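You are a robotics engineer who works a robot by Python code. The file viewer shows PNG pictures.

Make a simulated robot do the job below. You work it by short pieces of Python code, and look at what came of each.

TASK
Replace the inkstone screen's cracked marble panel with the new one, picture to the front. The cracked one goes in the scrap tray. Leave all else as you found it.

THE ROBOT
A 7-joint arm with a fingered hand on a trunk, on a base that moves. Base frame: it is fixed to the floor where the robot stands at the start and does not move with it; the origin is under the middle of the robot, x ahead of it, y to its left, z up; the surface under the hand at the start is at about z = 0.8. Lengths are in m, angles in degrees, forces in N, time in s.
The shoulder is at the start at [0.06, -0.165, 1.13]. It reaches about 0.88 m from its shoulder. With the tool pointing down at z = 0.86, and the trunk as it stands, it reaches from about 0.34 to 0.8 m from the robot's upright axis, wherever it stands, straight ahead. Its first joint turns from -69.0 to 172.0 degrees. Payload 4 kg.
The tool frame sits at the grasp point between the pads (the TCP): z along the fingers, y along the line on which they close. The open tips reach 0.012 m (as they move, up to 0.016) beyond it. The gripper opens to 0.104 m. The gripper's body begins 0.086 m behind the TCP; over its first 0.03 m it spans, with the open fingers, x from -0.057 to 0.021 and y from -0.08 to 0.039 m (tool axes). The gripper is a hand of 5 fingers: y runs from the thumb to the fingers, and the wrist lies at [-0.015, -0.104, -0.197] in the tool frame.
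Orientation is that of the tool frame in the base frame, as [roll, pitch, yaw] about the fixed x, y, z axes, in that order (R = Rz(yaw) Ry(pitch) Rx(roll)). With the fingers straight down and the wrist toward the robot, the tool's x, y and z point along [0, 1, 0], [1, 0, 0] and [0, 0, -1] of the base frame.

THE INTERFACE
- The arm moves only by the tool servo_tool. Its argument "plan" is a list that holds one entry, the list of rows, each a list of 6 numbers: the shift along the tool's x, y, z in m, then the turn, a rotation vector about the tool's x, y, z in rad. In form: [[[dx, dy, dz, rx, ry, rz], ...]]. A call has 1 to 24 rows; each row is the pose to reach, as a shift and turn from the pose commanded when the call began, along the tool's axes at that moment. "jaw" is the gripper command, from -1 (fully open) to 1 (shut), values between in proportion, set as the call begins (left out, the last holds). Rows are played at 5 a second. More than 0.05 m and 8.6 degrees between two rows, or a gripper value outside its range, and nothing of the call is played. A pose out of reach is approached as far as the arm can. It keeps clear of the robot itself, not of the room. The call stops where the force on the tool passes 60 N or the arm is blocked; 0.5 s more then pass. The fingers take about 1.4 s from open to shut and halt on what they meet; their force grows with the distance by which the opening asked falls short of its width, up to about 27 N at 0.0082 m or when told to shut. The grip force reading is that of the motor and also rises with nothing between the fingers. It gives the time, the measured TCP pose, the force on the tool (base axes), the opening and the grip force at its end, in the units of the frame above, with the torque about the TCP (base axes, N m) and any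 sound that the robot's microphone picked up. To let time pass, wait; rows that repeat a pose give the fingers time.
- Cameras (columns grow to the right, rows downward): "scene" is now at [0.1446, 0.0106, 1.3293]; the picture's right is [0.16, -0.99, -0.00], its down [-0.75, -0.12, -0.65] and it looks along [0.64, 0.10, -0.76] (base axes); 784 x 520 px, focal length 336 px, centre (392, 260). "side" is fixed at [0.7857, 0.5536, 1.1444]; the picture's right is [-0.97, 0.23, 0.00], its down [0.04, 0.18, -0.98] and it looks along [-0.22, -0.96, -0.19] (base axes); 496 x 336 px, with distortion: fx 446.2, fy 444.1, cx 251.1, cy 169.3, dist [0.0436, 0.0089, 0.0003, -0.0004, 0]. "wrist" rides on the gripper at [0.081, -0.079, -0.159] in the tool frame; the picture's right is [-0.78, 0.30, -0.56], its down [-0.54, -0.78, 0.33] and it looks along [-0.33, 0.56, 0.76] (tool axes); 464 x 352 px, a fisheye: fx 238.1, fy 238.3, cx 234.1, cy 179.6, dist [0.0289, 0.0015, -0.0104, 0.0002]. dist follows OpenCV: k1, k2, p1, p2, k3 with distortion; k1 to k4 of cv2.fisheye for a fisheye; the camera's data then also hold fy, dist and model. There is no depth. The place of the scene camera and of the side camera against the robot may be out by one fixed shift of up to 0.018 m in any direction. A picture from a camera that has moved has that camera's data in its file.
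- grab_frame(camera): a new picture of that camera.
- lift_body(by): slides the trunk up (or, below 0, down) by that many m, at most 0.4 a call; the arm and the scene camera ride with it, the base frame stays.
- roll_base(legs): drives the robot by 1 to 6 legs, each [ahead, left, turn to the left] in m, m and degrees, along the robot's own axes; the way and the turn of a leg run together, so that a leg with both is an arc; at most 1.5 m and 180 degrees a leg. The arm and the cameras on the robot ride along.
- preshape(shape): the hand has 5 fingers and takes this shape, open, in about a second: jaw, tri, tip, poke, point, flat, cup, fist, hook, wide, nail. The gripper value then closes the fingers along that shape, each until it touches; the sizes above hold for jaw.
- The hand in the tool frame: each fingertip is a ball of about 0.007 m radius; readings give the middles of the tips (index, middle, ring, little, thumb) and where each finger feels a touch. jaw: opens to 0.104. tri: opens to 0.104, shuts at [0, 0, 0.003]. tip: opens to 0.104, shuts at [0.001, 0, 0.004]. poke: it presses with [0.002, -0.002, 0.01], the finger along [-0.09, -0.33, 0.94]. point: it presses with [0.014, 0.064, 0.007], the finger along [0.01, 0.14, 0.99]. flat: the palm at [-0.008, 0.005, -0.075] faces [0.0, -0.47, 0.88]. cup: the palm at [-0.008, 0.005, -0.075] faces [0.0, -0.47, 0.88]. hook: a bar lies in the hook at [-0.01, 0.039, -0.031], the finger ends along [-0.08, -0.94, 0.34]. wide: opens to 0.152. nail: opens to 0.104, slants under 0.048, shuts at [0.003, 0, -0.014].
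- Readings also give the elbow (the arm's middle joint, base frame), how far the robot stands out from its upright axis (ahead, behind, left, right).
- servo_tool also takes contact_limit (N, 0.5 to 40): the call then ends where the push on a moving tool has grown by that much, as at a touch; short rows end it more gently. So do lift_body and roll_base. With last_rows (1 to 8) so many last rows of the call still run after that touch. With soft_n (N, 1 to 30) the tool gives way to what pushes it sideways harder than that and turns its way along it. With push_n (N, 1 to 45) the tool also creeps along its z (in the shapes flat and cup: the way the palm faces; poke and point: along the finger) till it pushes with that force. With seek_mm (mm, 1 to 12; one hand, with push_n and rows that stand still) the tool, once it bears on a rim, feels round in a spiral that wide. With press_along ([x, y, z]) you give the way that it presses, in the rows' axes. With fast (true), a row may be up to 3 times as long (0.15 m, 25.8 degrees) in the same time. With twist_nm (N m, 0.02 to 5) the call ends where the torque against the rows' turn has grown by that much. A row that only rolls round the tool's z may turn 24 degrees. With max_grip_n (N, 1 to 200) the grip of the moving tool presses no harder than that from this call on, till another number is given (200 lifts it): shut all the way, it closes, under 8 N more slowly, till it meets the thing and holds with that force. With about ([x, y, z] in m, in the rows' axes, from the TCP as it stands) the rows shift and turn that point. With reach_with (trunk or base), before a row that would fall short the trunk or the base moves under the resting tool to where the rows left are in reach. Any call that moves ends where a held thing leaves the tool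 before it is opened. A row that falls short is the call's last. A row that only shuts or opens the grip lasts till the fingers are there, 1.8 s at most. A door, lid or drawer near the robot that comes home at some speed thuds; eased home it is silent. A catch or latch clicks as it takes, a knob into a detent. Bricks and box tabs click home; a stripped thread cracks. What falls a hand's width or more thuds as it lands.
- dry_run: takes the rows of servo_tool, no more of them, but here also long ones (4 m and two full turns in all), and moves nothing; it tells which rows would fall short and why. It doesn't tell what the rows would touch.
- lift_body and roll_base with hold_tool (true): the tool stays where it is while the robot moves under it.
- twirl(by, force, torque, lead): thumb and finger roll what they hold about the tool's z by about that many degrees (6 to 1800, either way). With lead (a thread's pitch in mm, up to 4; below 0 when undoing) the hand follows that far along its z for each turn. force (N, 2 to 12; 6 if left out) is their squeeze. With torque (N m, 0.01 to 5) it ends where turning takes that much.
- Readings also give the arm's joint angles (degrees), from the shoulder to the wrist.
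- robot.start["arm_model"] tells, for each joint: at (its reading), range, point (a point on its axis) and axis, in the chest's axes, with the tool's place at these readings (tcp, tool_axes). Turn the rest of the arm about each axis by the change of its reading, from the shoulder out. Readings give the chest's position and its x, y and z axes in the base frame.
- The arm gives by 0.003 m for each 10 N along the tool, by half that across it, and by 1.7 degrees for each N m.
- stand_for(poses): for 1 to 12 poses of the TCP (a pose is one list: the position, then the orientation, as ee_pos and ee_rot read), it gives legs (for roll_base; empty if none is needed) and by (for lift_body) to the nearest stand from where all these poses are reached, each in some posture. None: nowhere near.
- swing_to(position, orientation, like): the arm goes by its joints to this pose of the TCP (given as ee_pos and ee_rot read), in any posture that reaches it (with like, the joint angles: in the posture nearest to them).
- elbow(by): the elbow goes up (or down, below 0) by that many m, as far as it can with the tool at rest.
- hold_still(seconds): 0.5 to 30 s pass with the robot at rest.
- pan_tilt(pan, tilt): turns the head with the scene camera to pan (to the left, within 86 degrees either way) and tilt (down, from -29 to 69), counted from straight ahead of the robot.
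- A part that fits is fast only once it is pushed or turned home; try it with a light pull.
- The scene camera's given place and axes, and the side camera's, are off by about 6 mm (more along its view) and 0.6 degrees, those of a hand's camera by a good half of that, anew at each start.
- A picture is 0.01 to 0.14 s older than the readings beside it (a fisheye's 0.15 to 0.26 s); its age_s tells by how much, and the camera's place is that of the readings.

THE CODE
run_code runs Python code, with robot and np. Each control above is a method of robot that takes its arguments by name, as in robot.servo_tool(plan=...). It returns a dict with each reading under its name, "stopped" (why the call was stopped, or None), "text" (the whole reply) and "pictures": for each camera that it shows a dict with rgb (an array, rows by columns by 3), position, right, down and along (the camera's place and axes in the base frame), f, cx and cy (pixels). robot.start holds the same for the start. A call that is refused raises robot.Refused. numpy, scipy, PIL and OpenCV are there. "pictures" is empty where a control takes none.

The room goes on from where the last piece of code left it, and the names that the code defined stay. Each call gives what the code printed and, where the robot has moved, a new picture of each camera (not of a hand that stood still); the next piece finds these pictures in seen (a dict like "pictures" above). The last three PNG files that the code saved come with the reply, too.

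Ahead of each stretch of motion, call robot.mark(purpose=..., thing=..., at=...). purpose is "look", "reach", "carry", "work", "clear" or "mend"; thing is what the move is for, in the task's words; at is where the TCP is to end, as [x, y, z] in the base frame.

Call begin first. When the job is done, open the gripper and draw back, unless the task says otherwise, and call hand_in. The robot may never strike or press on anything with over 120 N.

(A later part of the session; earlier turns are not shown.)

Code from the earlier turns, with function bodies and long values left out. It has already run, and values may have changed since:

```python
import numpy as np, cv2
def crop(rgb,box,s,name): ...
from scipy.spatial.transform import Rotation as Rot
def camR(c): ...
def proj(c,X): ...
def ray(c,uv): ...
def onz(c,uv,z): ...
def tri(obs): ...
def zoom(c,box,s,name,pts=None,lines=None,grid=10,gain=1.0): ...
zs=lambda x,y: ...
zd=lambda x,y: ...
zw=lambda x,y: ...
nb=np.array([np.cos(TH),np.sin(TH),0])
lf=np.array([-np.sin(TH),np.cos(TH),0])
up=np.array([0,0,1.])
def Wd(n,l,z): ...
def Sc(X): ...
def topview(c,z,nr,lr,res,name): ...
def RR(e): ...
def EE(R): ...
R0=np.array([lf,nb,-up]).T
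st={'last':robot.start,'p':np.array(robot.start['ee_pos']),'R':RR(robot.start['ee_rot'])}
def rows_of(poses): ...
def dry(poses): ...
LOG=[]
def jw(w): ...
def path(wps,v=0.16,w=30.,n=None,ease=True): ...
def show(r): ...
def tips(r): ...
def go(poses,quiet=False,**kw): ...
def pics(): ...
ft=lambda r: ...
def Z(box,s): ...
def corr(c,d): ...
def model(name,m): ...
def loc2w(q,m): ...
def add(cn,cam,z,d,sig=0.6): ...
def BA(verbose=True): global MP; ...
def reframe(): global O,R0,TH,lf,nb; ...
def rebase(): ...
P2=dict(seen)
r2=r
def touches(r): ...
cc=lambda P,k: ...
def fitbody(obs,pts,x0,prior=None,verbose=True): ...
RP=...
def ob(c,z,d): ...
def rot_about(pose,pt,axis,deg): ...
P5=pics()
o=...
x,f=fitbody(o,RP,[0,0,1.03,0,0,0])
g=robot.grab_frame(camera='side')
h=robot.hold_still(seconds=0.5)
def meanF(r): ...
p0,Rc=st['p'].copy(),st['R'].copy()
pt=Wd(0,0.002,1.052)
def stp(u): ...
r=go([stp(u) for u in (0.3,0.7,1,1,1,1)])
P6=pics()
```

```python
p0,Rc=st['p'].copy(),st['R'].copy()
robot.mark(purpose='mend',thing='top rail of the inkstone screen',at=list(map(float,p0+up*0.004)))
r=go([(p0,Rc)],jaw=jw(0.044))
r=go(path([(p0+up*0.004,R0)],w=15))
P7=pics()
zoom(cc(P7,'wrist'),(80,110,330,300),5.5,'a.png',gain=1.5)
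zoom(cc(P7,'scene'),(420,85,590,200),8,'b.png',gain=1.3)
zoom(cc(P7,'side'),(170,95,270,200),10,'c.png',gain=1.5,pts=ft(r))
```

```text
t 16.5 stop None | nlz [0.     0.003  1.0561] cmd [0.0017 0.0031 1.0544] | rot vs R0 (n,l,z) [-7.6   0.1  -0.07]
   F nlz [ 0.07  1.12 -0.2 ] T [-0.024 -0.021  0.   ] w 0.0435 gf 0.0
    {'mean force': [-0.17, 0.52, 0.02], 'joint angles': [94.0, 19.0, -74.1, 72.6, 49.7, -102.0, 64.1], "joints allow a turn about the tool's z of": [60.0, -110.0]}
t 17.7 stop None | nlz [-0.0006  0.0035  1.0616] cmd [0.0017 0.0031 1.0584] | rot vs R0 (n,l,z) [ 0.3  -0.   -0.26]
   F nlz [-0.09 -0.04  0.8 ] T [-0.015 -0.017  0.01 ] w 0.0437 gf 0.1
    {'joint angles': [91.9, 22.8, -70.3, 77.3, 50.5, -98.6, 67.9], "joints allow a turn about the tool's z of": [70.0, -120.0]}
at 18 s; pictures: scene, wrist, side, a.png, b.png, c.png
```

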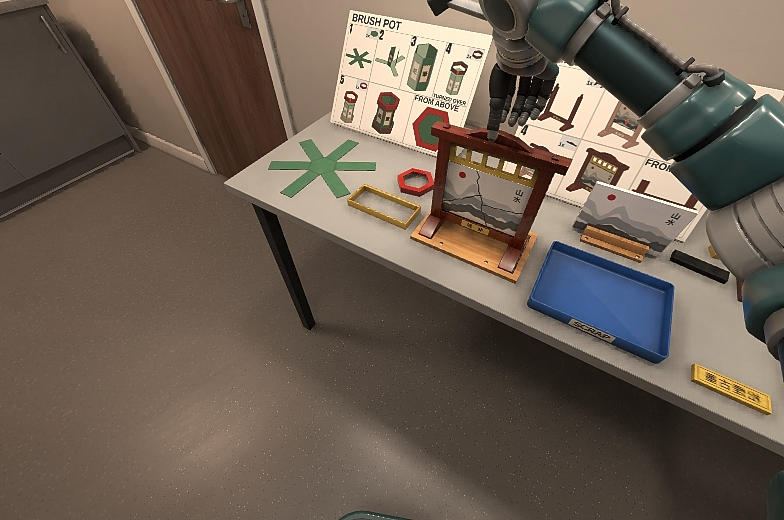

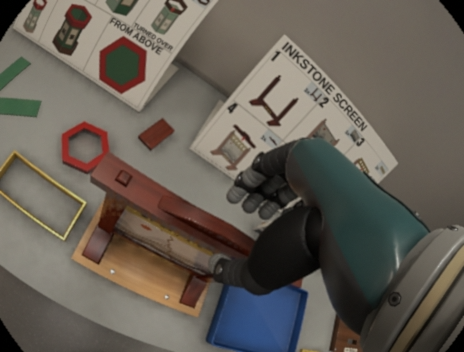

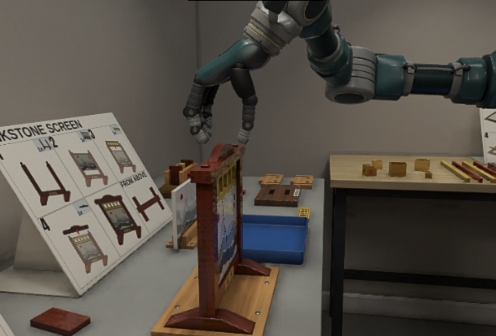

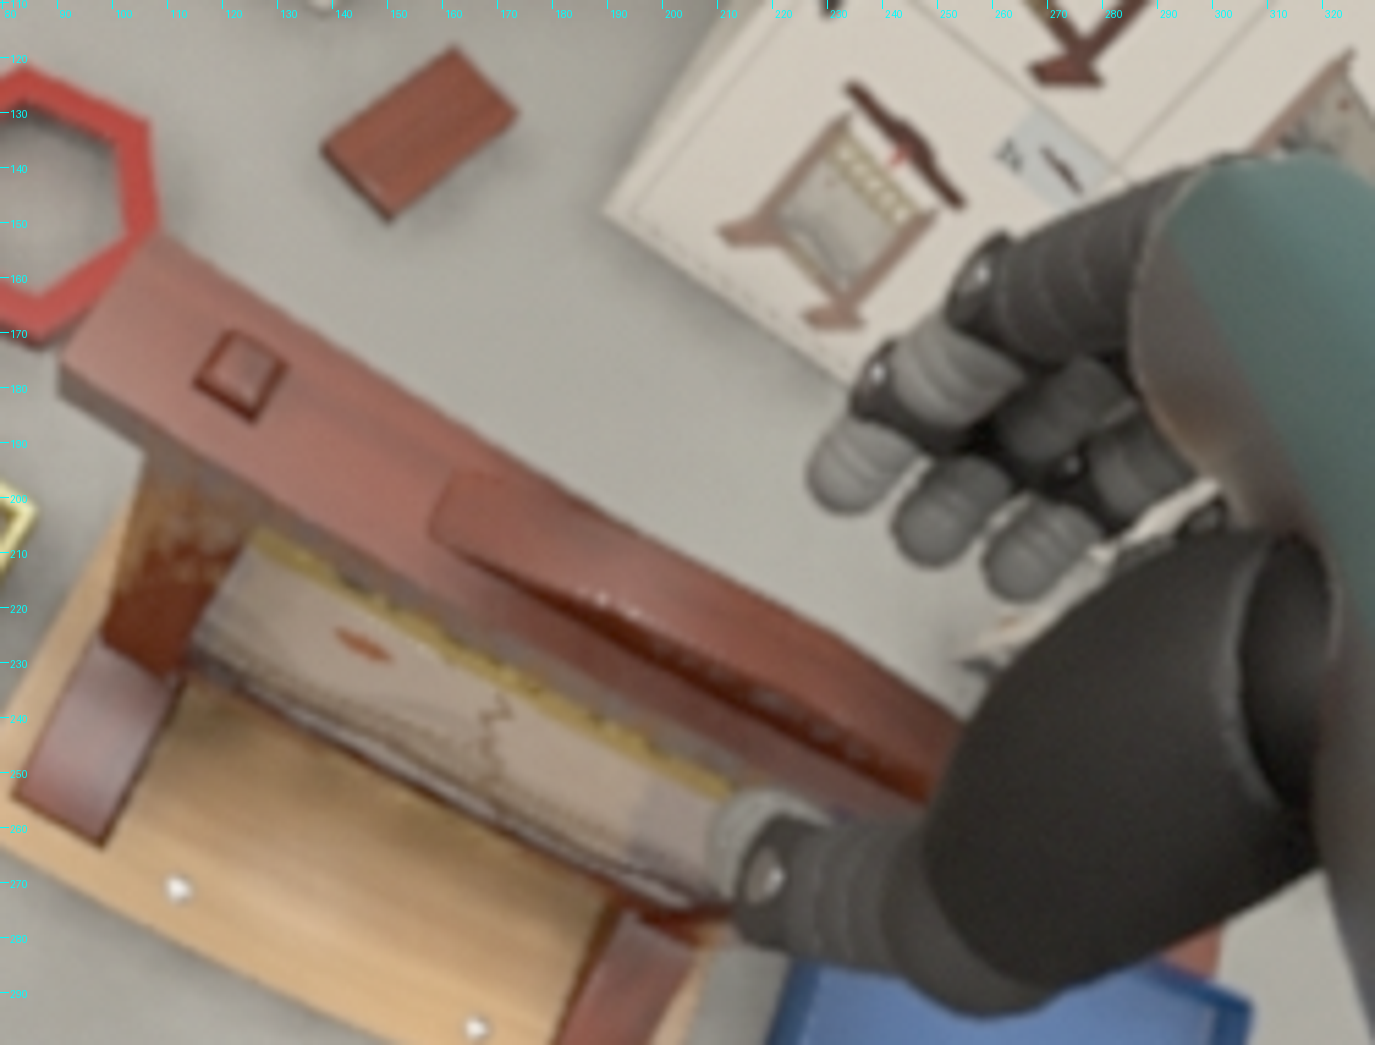

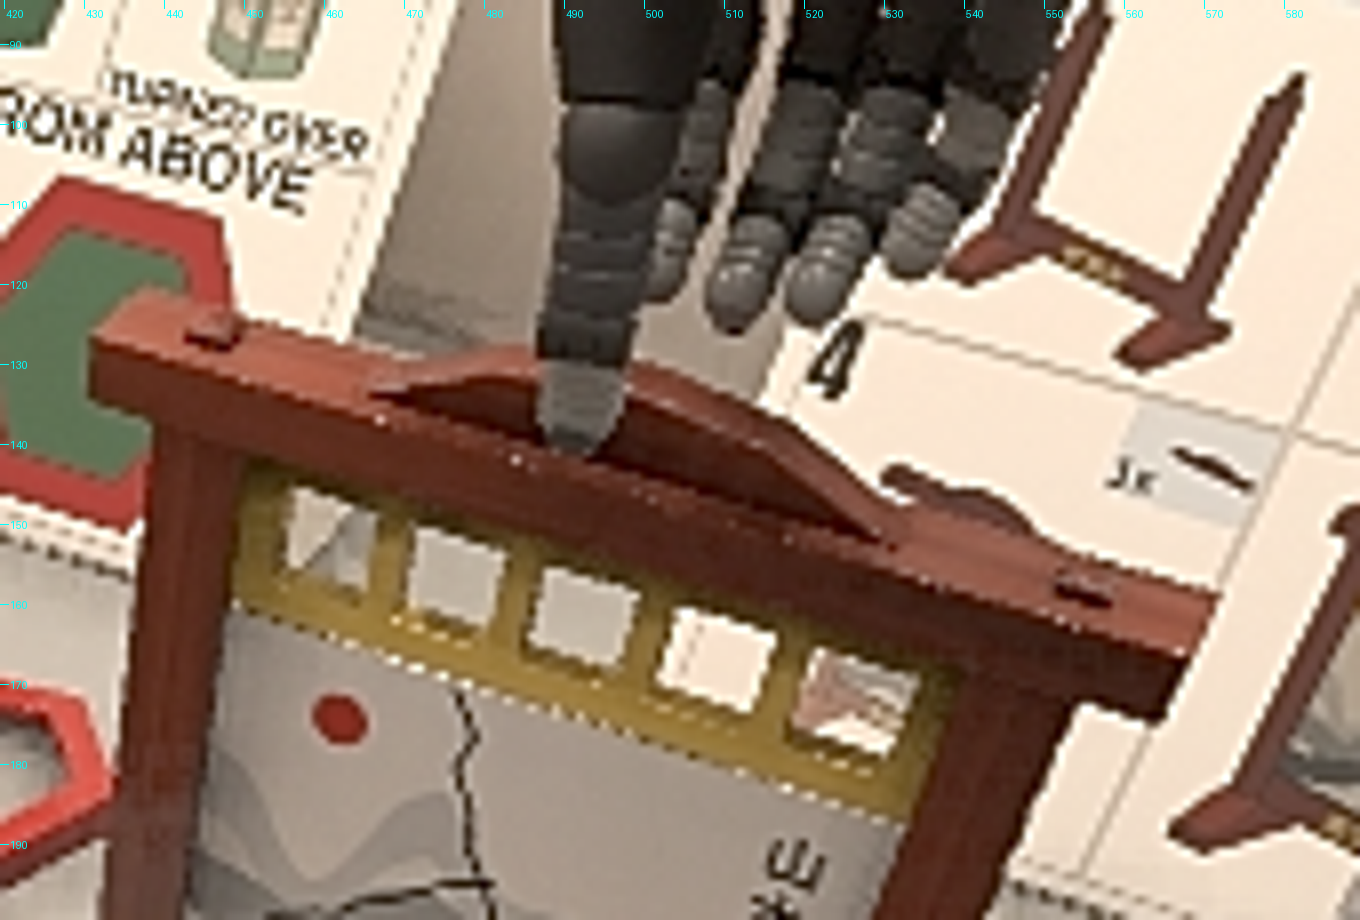

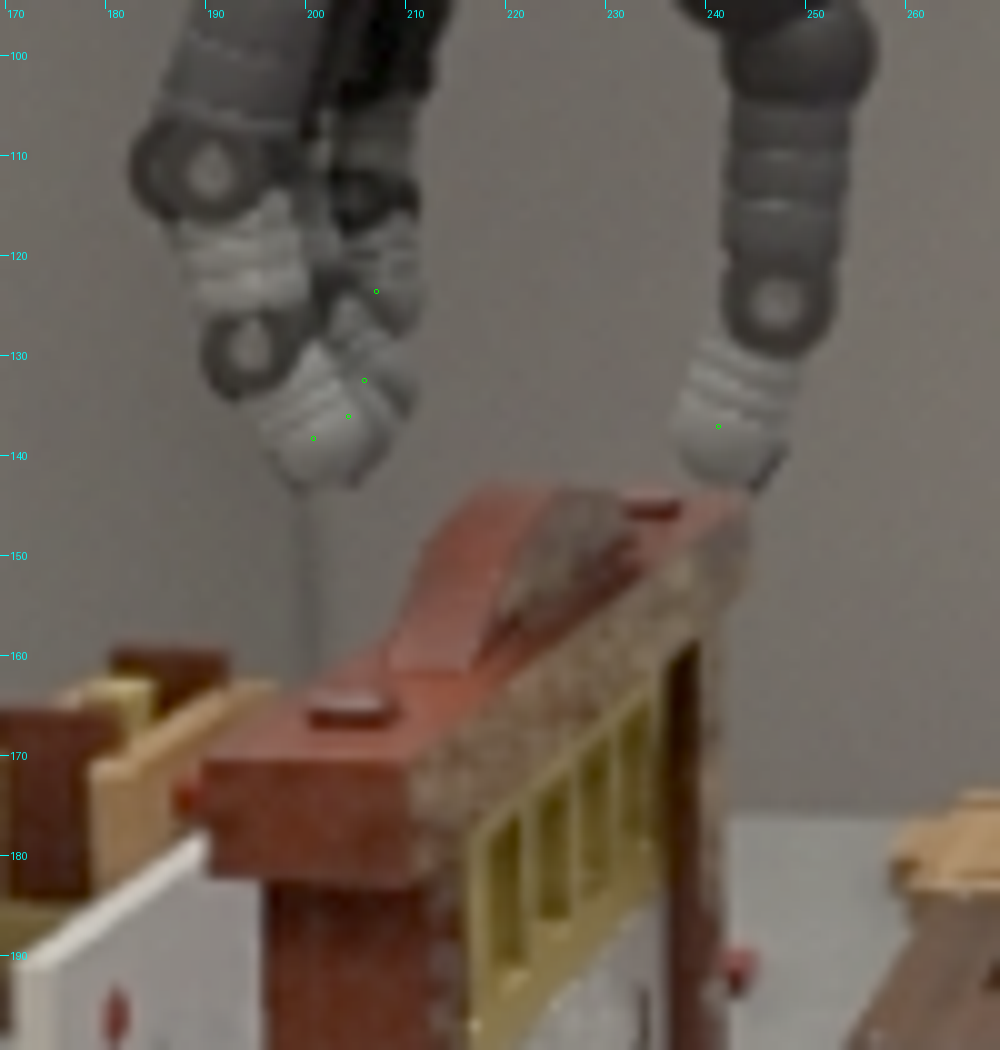

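```python
robot.mark(purpose='mend',thing='top rail of the inkstone screen',at=list(map(float,Wd(0.001,0,1.027))))
r=robot.preshape(shape='tri'); st['last']=r; print(r['text'])
P8=pics()
zoom(cc(P2,'side'),(170,110,270,200),10,'b.png',gain=1.5,pts=ft(r2))
zoom(cc(P8,'scene'),(420,70,590,200),8,'c.png',gain=1.3,pts=ft(r))
for L in LOG: print(np.round(Sc(L['ee_pos']),4),L['joint angles'],L['chest position'])
```

```text
t: 18.6
ee_pos: [0.6784, -0.0759, 1.0617]
ee_rot: [180.0, -0.2, 66.8]
wrist_force: [-0.7, -0.2, 0.2]
wrist_torque: [-0.01, 0.02, -0.03]
gripper_width: 0.0944
gripper_force: 0.0
shape: tri
fingertips: [[0.009, 0.0583, 0.0032], [-0.0087, 0.0576, 0.0039], [-0.0252, -0.0078, -0.0494], [-0.0363, -0.009, -0.0572], [0.0, -0.0585, 0.0012]]
joint angles: [92.0, 22.8, -70.3, 77.3, 50.5, -98.6, 67.9]
elbow: [0.3826, -0.2781, 1.1489]
trunk travel left (down, up): [-0.626, 0.284]
robot x, y, heading: [0.0013, 0.0005, -0.0]
stands out: [0.748, 0.24, 0.24, 0.359]
chest position: [0.0039, -0.0012, 1.1318]
chest axes: [[1.0, 0.0, -0.0033], [0.0, 1.0, 0.0018], [0.0033, -0.0018, 1.0]]
head pan, tilt: [9.0, 49.6]
[-0.0035  0.0034  1.0861] [95.2, 22.6, -70.4, 76.3, 52.8, -99.5, 66.0] [0.0026, -0.0008, 1.1297]
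[-0.0008  0.0034  1.0286] [89.8, 23.9, -72.7, 79.4, 49.9, -96.5, 70.7] [0.0043, -0.0014, 1.1319]
[-0.0013  0.003   1.0288] [89.7, 23.9, -72.6, 79.3, 50.1, -96.4, 70.4] [0.0046, -0.0014, 1.1316]
[-0.0013  0.002   1.0585] [92.4, 22.9, -71.0, 77.5, 51.2, -98.7, 68.5] [0.0044, -0.003, 1.131]
[-0.0027  0.0045  1.0571] [92.6, 22.1, -71.8, 76.8, 50.8, -99.4, 67.8] [0.0049, -0.0019, 1.1321]
[0.0002 0.0044 1.059 ] [93.7, 20.1, -73.0, 74.1, 50.3, -101.0, 65.7] [0.005, -0.002, 1.1321]
[-0.0025  0.0045  1.0555] [93.3, 20.3, -73.1, 74.8, 50.0, -101.0, 66.0] [0.0051, -0.0021, 1.1321]
[-0.0023  0.005   1.0555] [93.9, 19.1, -74.1, 72.9, 49.7, -101.8, 64.2] [0.0043, -0.0022, 1.1312]
[0.     0.003  1.0561] [94.0, 19.0, -74.1, 72.6, 49.7, -102.0, 64.1] [0.0043, -0.0027, 1.1312]
[-0.0006  0.0035  1.0616] [91.9, 22.8, -70.3, 77.3, 50.5, -98.6, 67.9] [0.0039, -0.0013, 1.1318]
at 19 s; pictures: scene, wrist, side, b.png, c.png
```

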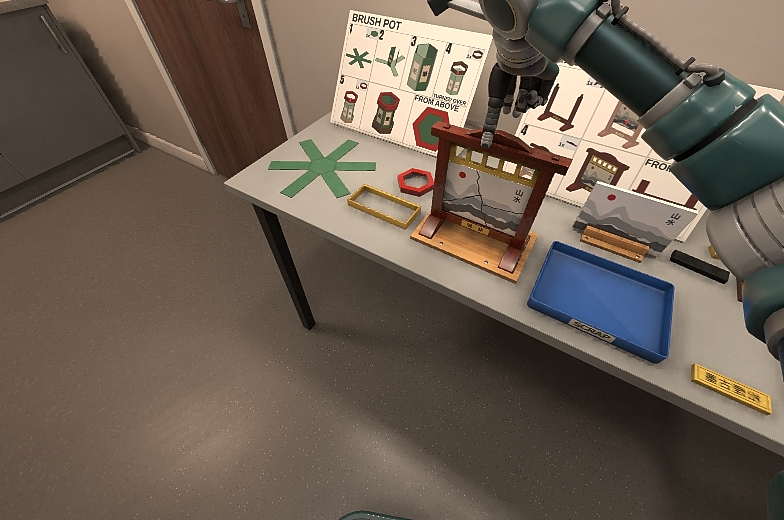

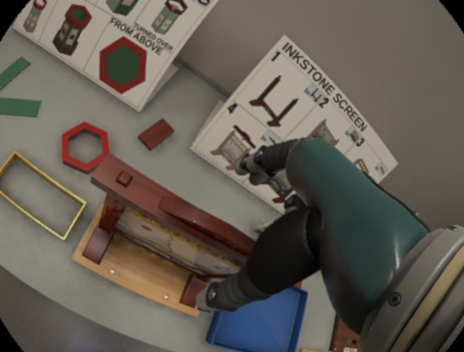

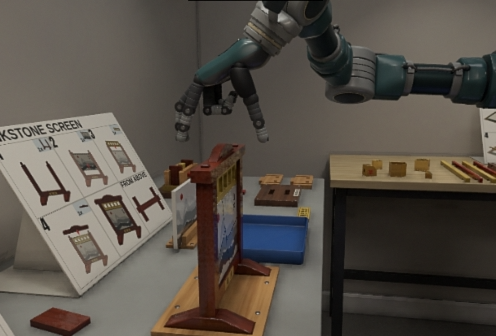

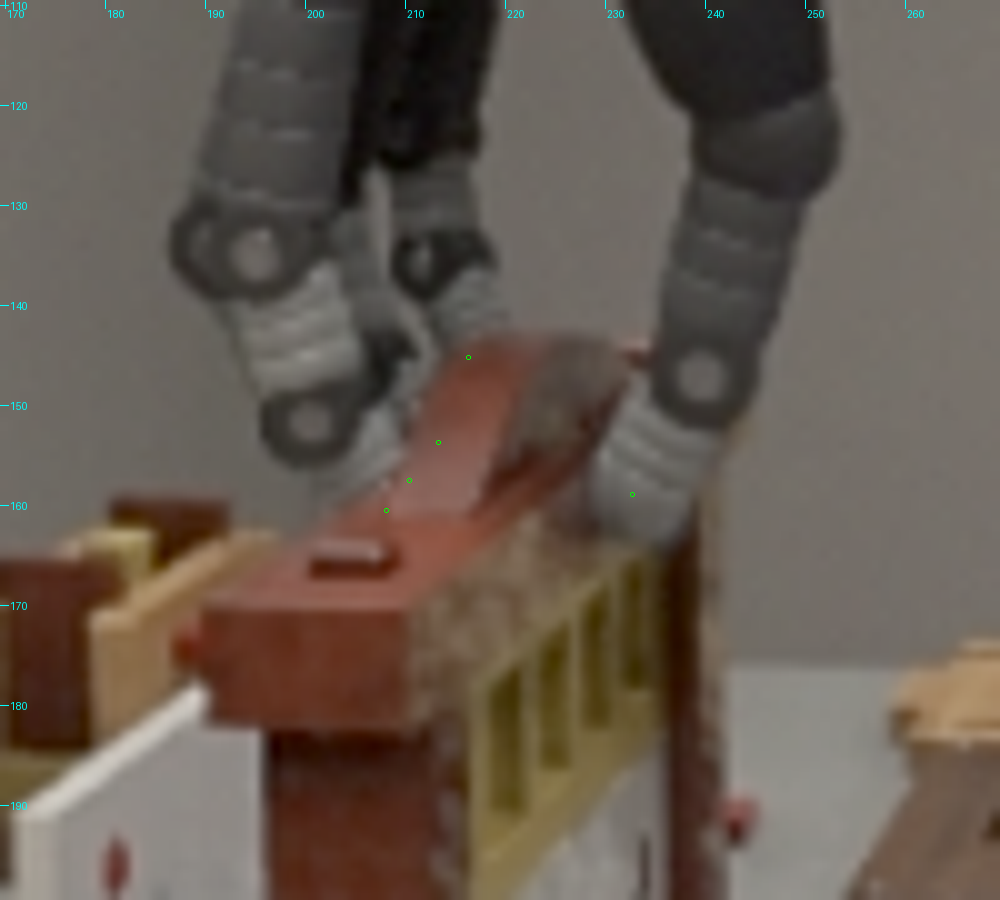

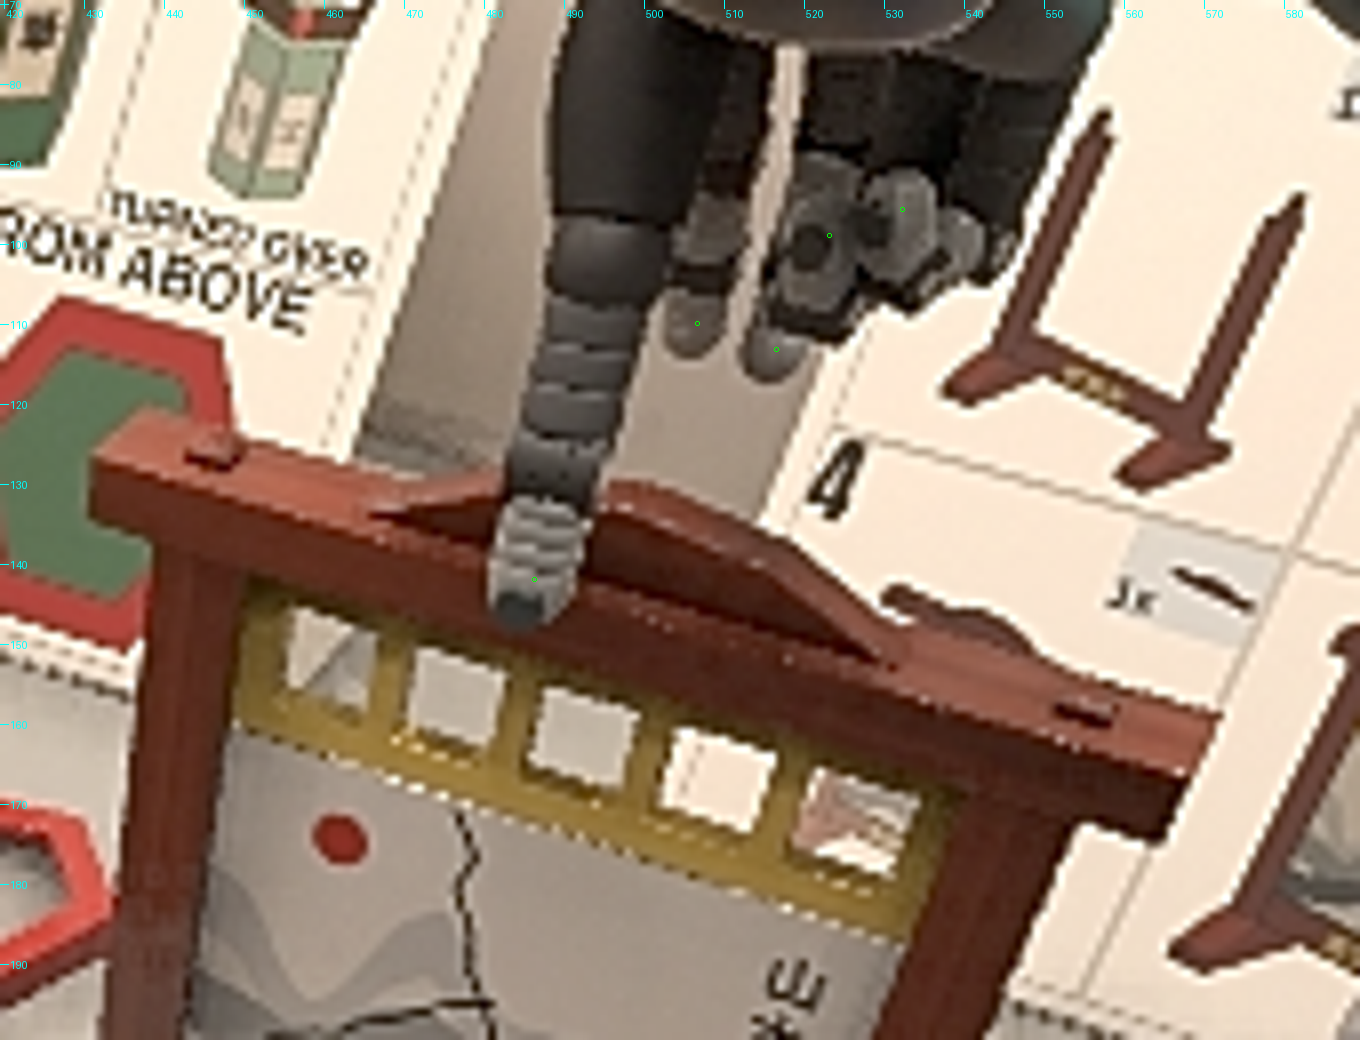

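```python
st['p']=st['p']+(-0.0022*nb+0.0005*lf+0.002*up)
def blend(g=0.4):
    r=st['last']; st['p']=st['p']+g*(np.array(r['ee_pos'])-st['p'])
    d=Rot.from_matrix(RR(r['ee_rot'])@st['R'].T).as_rotvec(); st['R']=Rot.from_rotvec(g*d).as_matrix()@st['R']
tgt=Wd(0.001,0.0,1.0275)
robot.mark(purpose='reach',thing='top rail of the inkstone screen',at=list(map(float,tgt)))
r=go(path([(tgt,R0)],v=0.05),jaw=jw(0.045))
r=go([(tgt,R0)]*3,jaw=1.0,max_grip_n=18)
print(meanF(r),touches(r),r['fingertips'])
```

```text
t 20.3 stop None | nlz [0.0026 0.0002 1.027 ] cmd [ 0.001  -0.      1.0275] | rot vs R0 (n,l,z) [ 0.2  -0.   -0.26]
   F nlz [ 0.    0.76 -1.2 ] T [ 0.007  0.035 -0.03 ] w 0.0451 gf 0.0
    {'joint angles': [88.5, 24.1, -71.0, 79.3, 48.6, -96.5, 69.4], "joints allow a turn about the tool's z of": [70.0, -120.0]}
t 22.3 stop None | nlz [ 0.0033 -0.0001  1.0272] cmd [ 0.001  -0.      1.0275] | rot vs R0 (n,l,z) [ 0.3  -0.1  -0.26]
   F nlz [ 2.11 -0.63 -0.2 ] T [ 0.012 -0.028 -0.06 ] w 0.0183 gf 17.9
    {'mean force': [1.11, -0.37, 0.01], 'touch': [[0.0087, 0.0114, 0.0044], [-0.0091, 0.0104, 0.0036], None, None, [0.0005, -0.0152, 0.0034]], 'joint angles': [88.5, 24.1, -71.0, 79.3, 48.6, -96.5, 69.4], "joints allow a turn about the tool's z of": [70.0, -120.0]}
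[1.17 0.09 0.01] [array([0.0147, 0.0086, 1.0229]), array([ 0.0137, -0.0092,  1.0236]), None, None, array([-0.0119,  0.0005,  1.0238])] [[0.0089, 0.0141, 0.0036], [-0.0088, 0.0166, 0.0043], [-0.0254, -0.0074, -0.0606], [-0.0364, -0.007, -0.0676], [0.0002, -0.0198, 0.0034]]
at 22 s; pictures: scene, wrist, side
```

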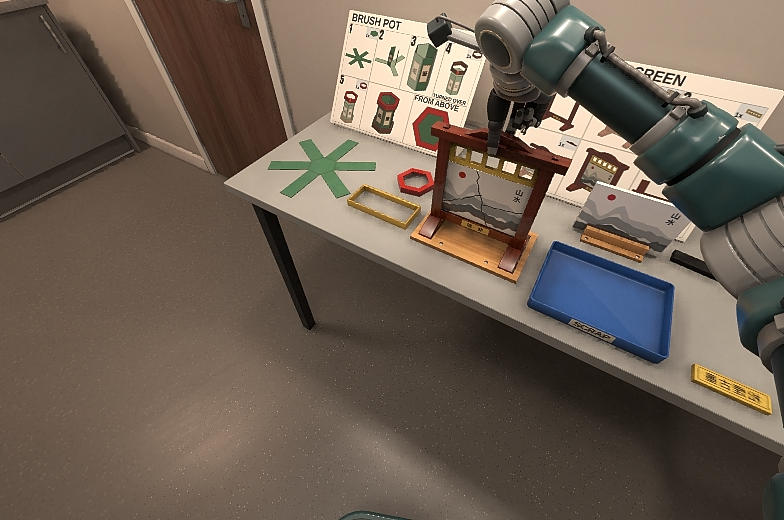

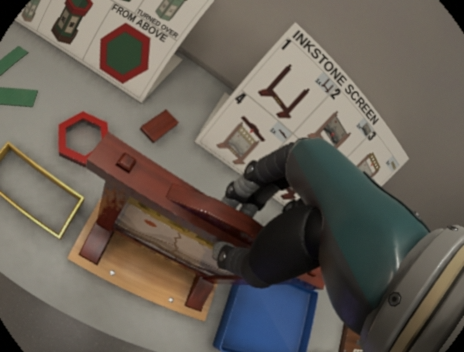

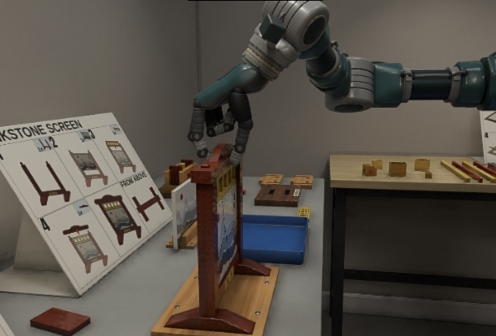

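```python
P9=dict(seen); r9=r
RAIL_SEAT=(np.array(r['ee_pos']),RR(r['ee_rot']))
p0=st['p'].copy()+nb*0.0003
robot.mark(purpose='work',thing='top rail of the inkstone screen',at=list(map(float,p0+up*0.03)))
r=go([(p0+up*d,R0) for d in (0.002,0.005,0.009,0.014,0.019,0.024,0.028,0.030)],contact_limit=4)
print(touches(r),r['fingertips'])
P10=pics()
zoom(cc(P10,'wrist'),(80,110,330,300),5.5,'a.png',gain=1.5)
zoom(cc(P10,'scene'),(420,85,590,200),8,'b.png',gain=1.3)
zoom(cc(P10,'side'),(170,95,270,200),10,'c.png',gain=1.5,pts=ft(r))
```

```text
t 24.1 stop stopped in row 7: the force on the tool changed by as much as was asked; the commanded pose now lies on the row's line, as far along as the tool got | nlz [0.0015 0.0001 1.0418] cmd [0.0015 0.0001 1.0418] | rot vs R0 (n,l,z) [ 0.2  -0.   -0.26]
   F nlz [ 0.66  1.26 -2.4 ] T [-0.05 -0.01  0.06] w 0.0175 gf 17.9
    {'touch': [[0.0093, 0.0107, 0.0043], [-0.009, 0.0113, 0.004], None, None, [-0.0005, -0.0156, 0.0026]], 'joint angles': [89.8, 23.7, -70.1, 78.6, 49.2, -97.8, 68.4], "joints allow a turn about the tool's z of": [70.0, -120.0], 'stopped in row 7': "the force on the tool changed by as much as was asked; the commanded pose now lies on the row's line, as far along as the tool got"}
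[array([0.0122, 0.0094, 1.0375]), array([ 0.0127, -0.0089,  1.0378]), None, None, array([-0.0141, -0.0003,  1.0392])] [[0.0089, 0.0141, 0.0036], [-0.0087, 0.0146, 0.0039], [-0.0249, -0.005, -0.0647], [-0.0375, -0.0053, -0.0704], [0.0002, -0.0198, 0.0034]]
at 24 s; pictures: scene, wrist, side, a.png, b.png, c.png
```

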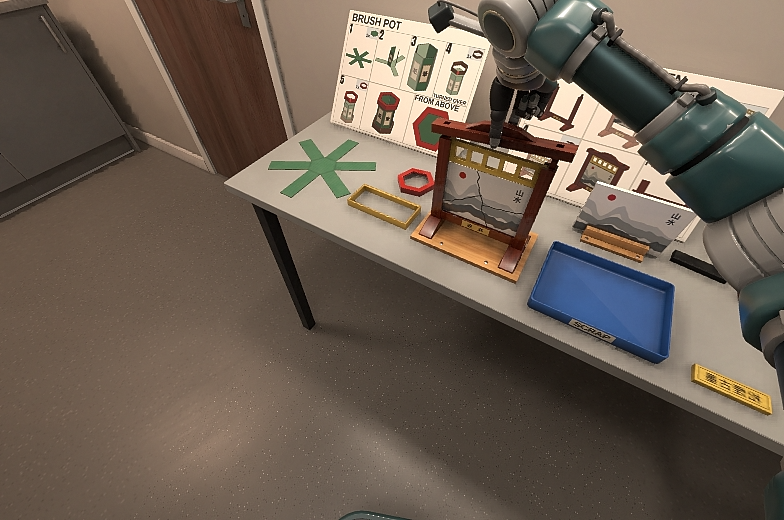

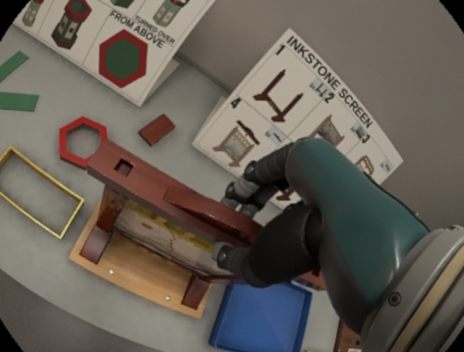

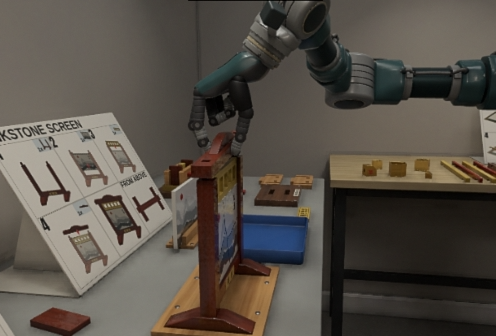

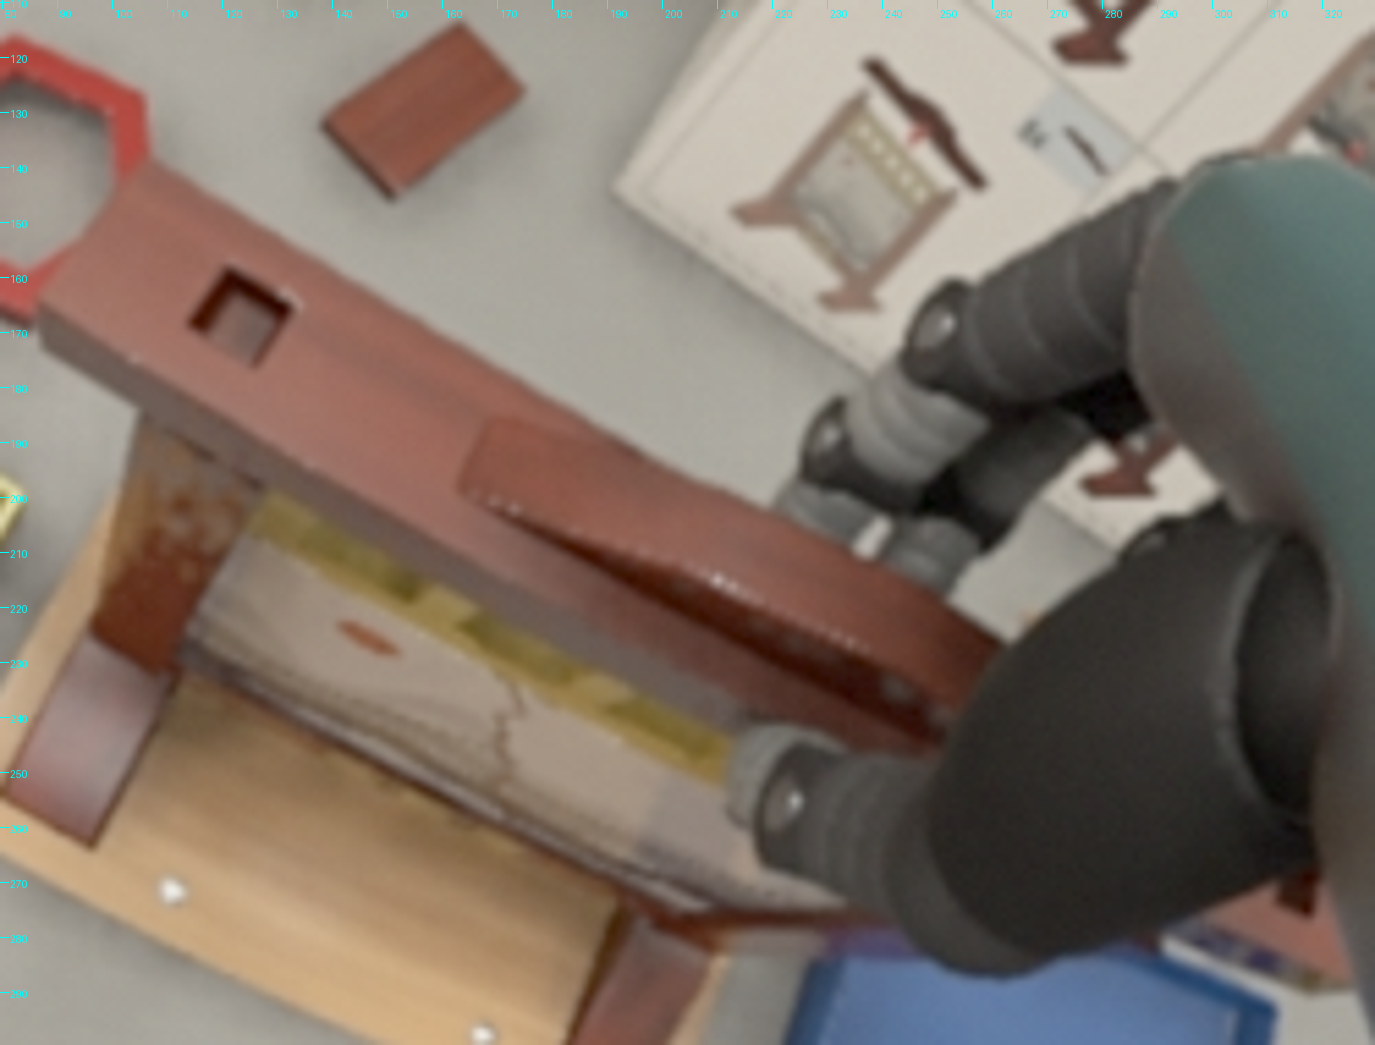

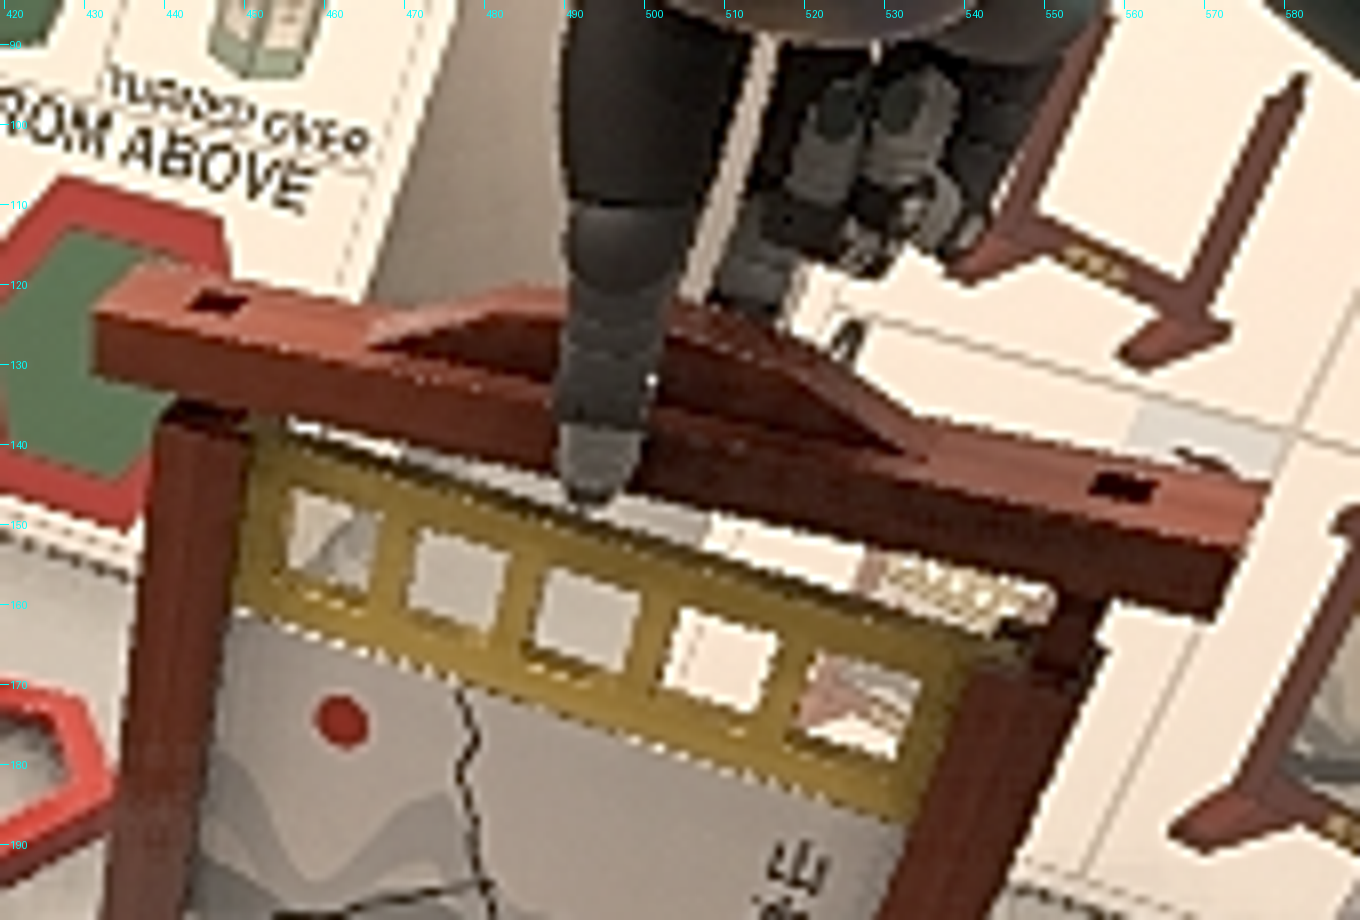

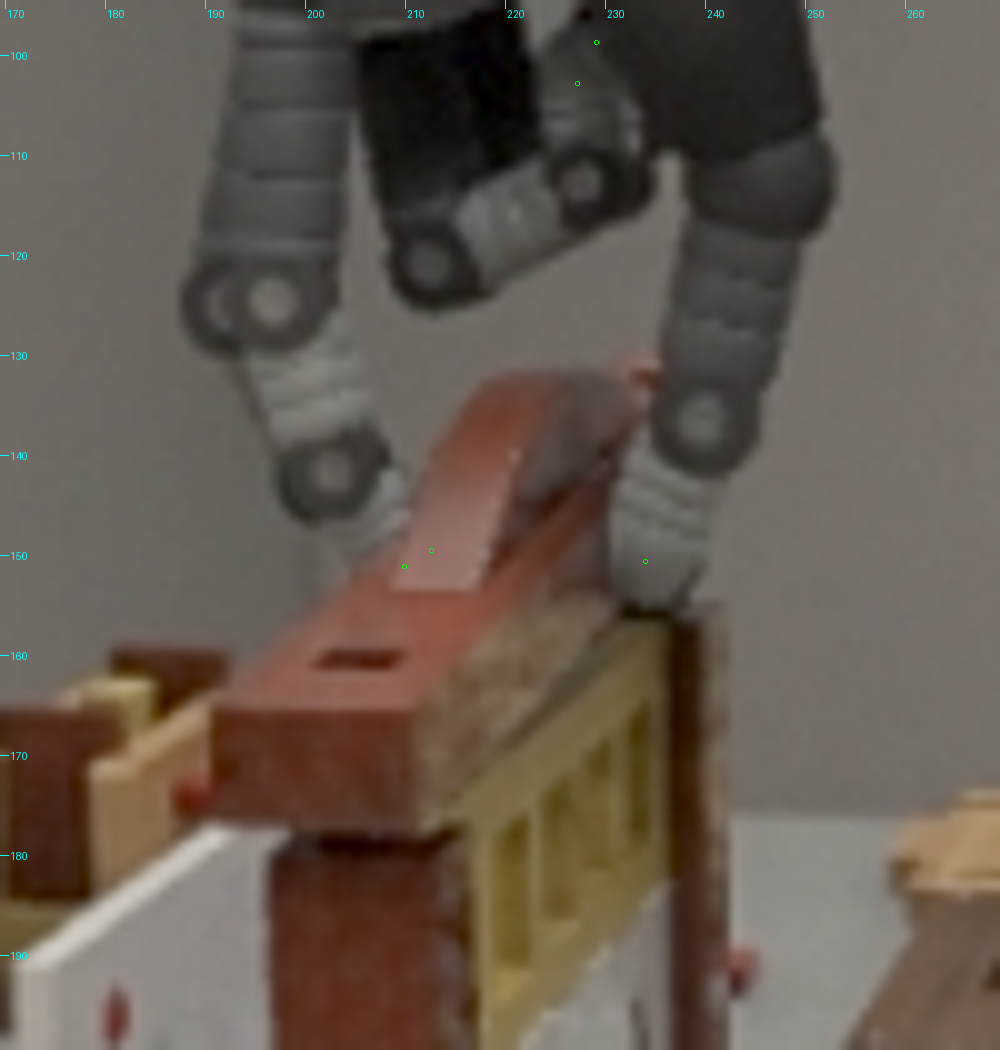

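```python
p0,Rc=st['p'].copy(),R0.copy()
pt=p0-up*0.004
def stp(dz,ang,dl=0,dn=0):
    a=rot_about((p0,Rc),pt,nb,ang); return (a[0]+up*dz+lf*dl+nb*dn,a[1])
robot.mark(purpose='mend',thing='top rail of the inkstone screen',at=list(map(float,stp(-0.002,6)[0])))
r=go([stp(-0.001,0.7,0.0002),stp(-0.002,2,0.0005),stp(-0.002,4,0.0005),stp(-0.002,6,0.0005)]+[stp(-0.002,6,0.0005)]*3,max_grip_n=27)
print(meanF(r),touches(r),r['fingertips'])
P11=pics()
zoom(cc(P11,'scene'),(420,85,590,200),8,'b.png',gain=1.3)
zoom(cc(P11,'side'),(170,95,270,200),10,'c.png',gain=1.5,pts=ft(r))
```

```text
t 25.5 stop None | nlz [0.0018 0.0002 1.0408] cmd [0.0015 0.0002 1.0398] | rot vs R0 (n,l,z) [5.9  0.03 0.54]
   F nlz [ 0.51  0.33 -1.  ] T [0.05 0.01 0.07] w 0.016 gf 27.1
    {'mean force': [-0.02, -0.18, -1.23], 'touch': [[0.008, 0.0108, 0.005], [-0.0098, 0.0106, 0.0044], None, None, [0.0006, -0.0153, 0.0038]], 'joint angles': [87.5, 26.6, -67.5, 81.9, 49.6, -94.1, 70.4], "joints allow a turn about the tool's z of": [80.0, -120.0]}
[ 0.05 -0.17 -1.23] [array([0.0126, 0.0088, 1.0366]), array([ 0.0125, -0.0089,  1.0354]), None, None, array([-0.0135,  0.0011,  1.0371])] [[0.008, 0.0142, 0.0049], [-0.0098, 0.0152, 0.0041], [-0.0249, -0.0039, -0.0655], [-0.0375, -0.0053, -0.0704], [-0.0004, -0.0192, 0.0028]]
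at 26 s; pictures: scene, wrist, side, b.png, c.png
```

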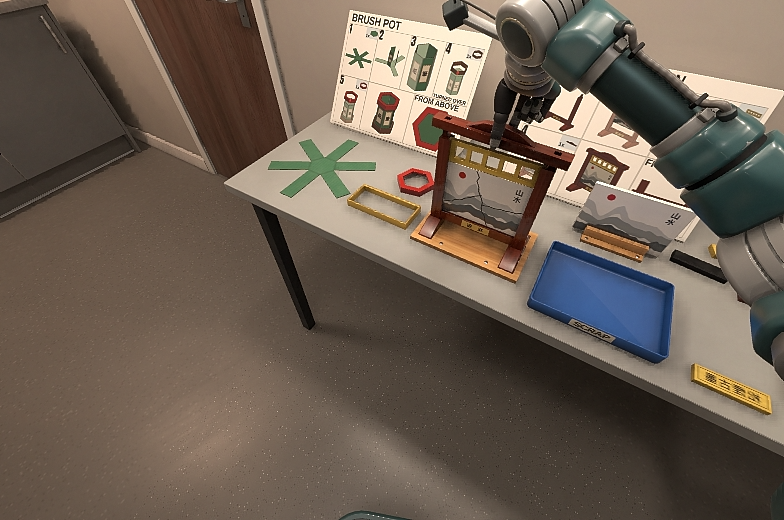

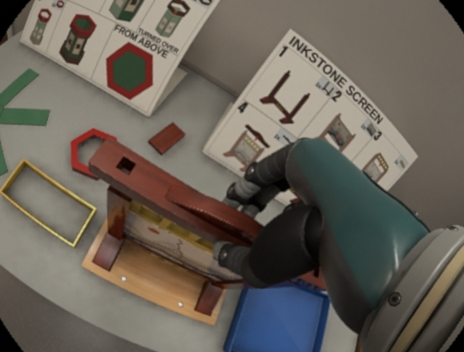

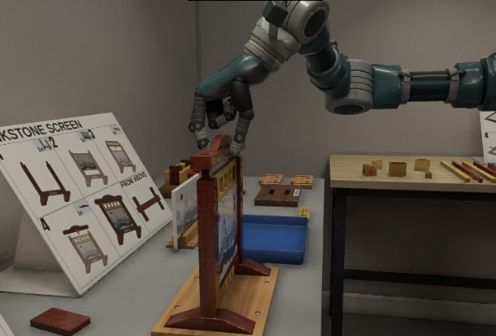

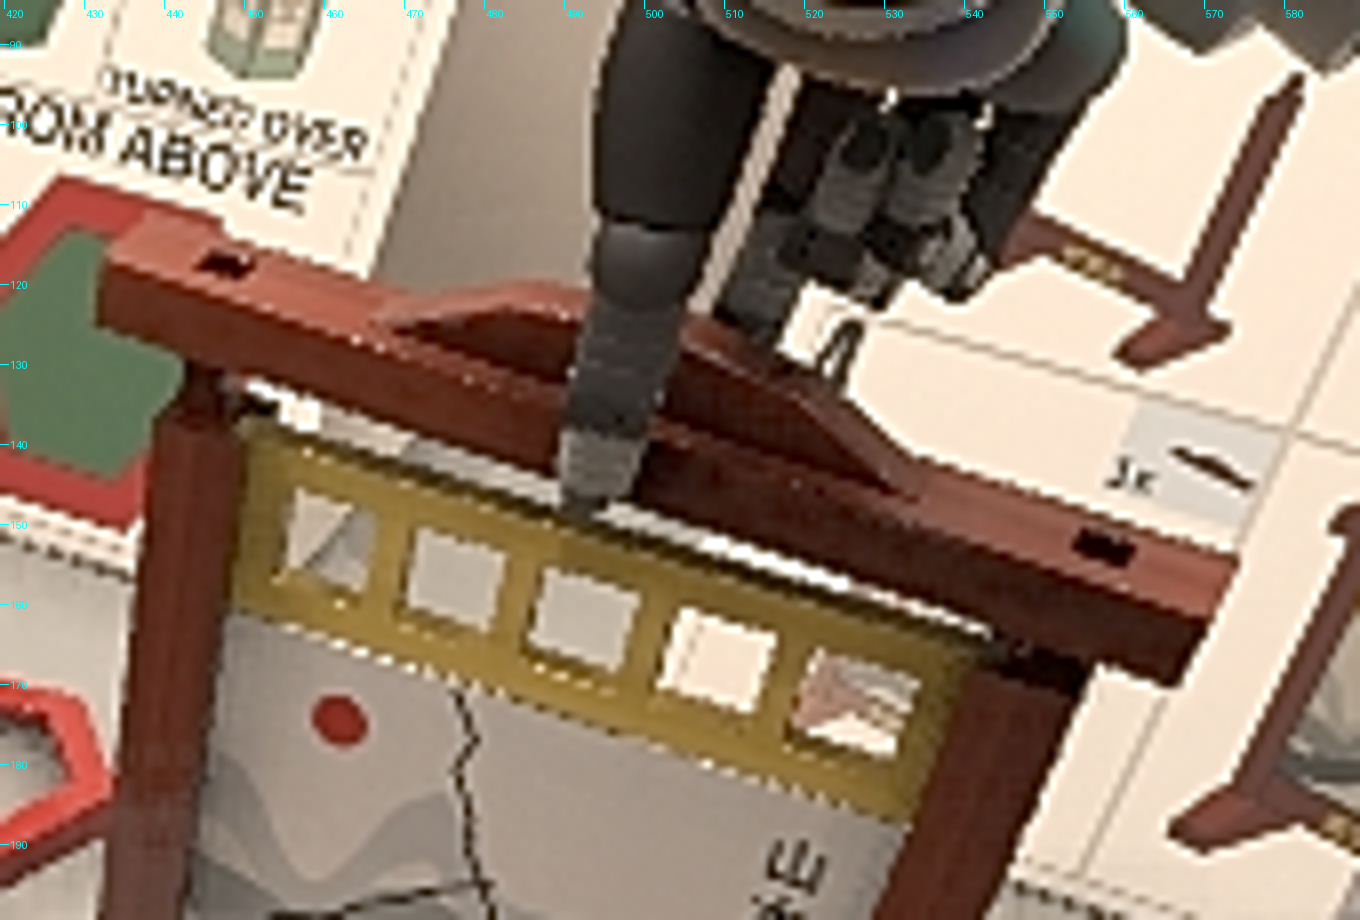

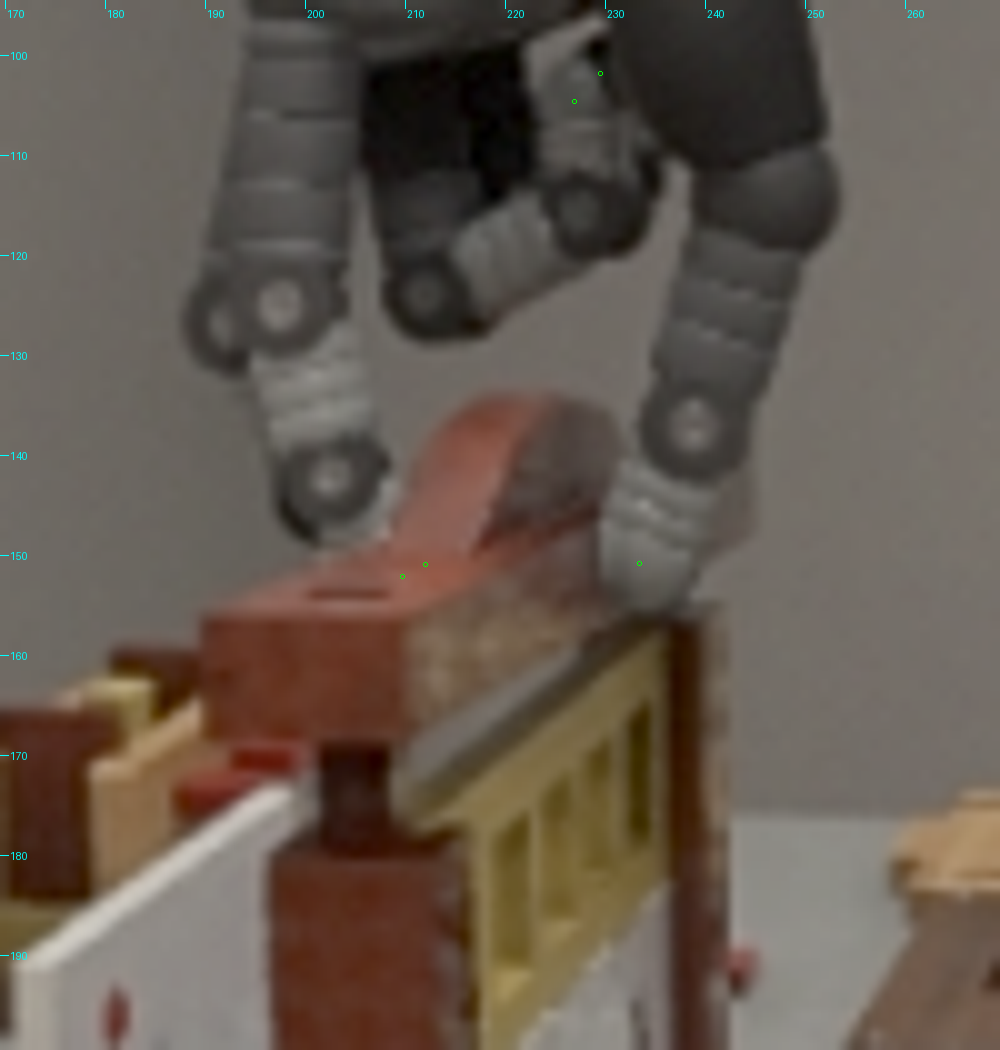

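```python
rows=[stp(-0.002,4.6,0.0005),stp(-0.001,3.4,0.0005),stp(0.002,3.2,0.0005),stp(0.007,3.2,0.0005),stp(0.012,3.2,0.0005),stp(0.017,3.4,0.0005),stp(0.021,3.5,0.0005)]
robot.mark(purpose='work',thing='top rail of the inkstone screen',at=list(map(float,rows[-1][0])))
r=go(rows,contact_limit=4)
print(meanF(r),touches(r),r['fingertips'])
P12=pics(); r12=r
zoom(cc(P12,'wrist'),(80,110,330,300),5.5,'a.png',gain=1.5)
zoom(cc(P12,'scene'),(420,85,590,200),8,'b.png',gain=1.3)
zoom(cc(P12,'side'),(170,95,270,200),10,'c.png',gain=1.5,pts=ft(r))
```

```text
t 27.5 stop None | nlz [ 0.002  -0.0001  1.0642] cmd [0.0015 0.0003 1.0628] | rot vs R0 (n,l,z) [ 3.2  -0.09  0.43]
   F nlz [ 0.03  0.45 -1.4 ] T [-0.005 -0.013 -0.02 ] w 0.0152 gf 27.2
    {'touch': [[0.0078, 0.0093, 0.0043], [-0.0074, 0.0105, 0.0045], None, None, [-0.0009, -0.0164, 0.0028]], 'joint angles': [90.5, 24.4, -67.4, 78.9, 50.3, -97.5, 67.8], "joints allow a turn about the tool's z of": [70.0, -120.0]}
[ 0.03  0.45 -1.4 ] [array([0.0112, 0.008 , 1.0604]), array([ 0.0126, -0.0072,  1.0593]), None, None, array([-0.0144, -0.001 ,  1.0613])] [[0.0078, 0.0145, 0.0043], [-0.0074, 0.0153, 0.0036], [-0.0249, -0.0039, -0.0655], [-0.0375, -0.0053, -0.0704], [-0.0016, -0.0197, 0.0015]]
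at 27 s; pictures: scene, wrist, side, a.png, b.png, c.png
```

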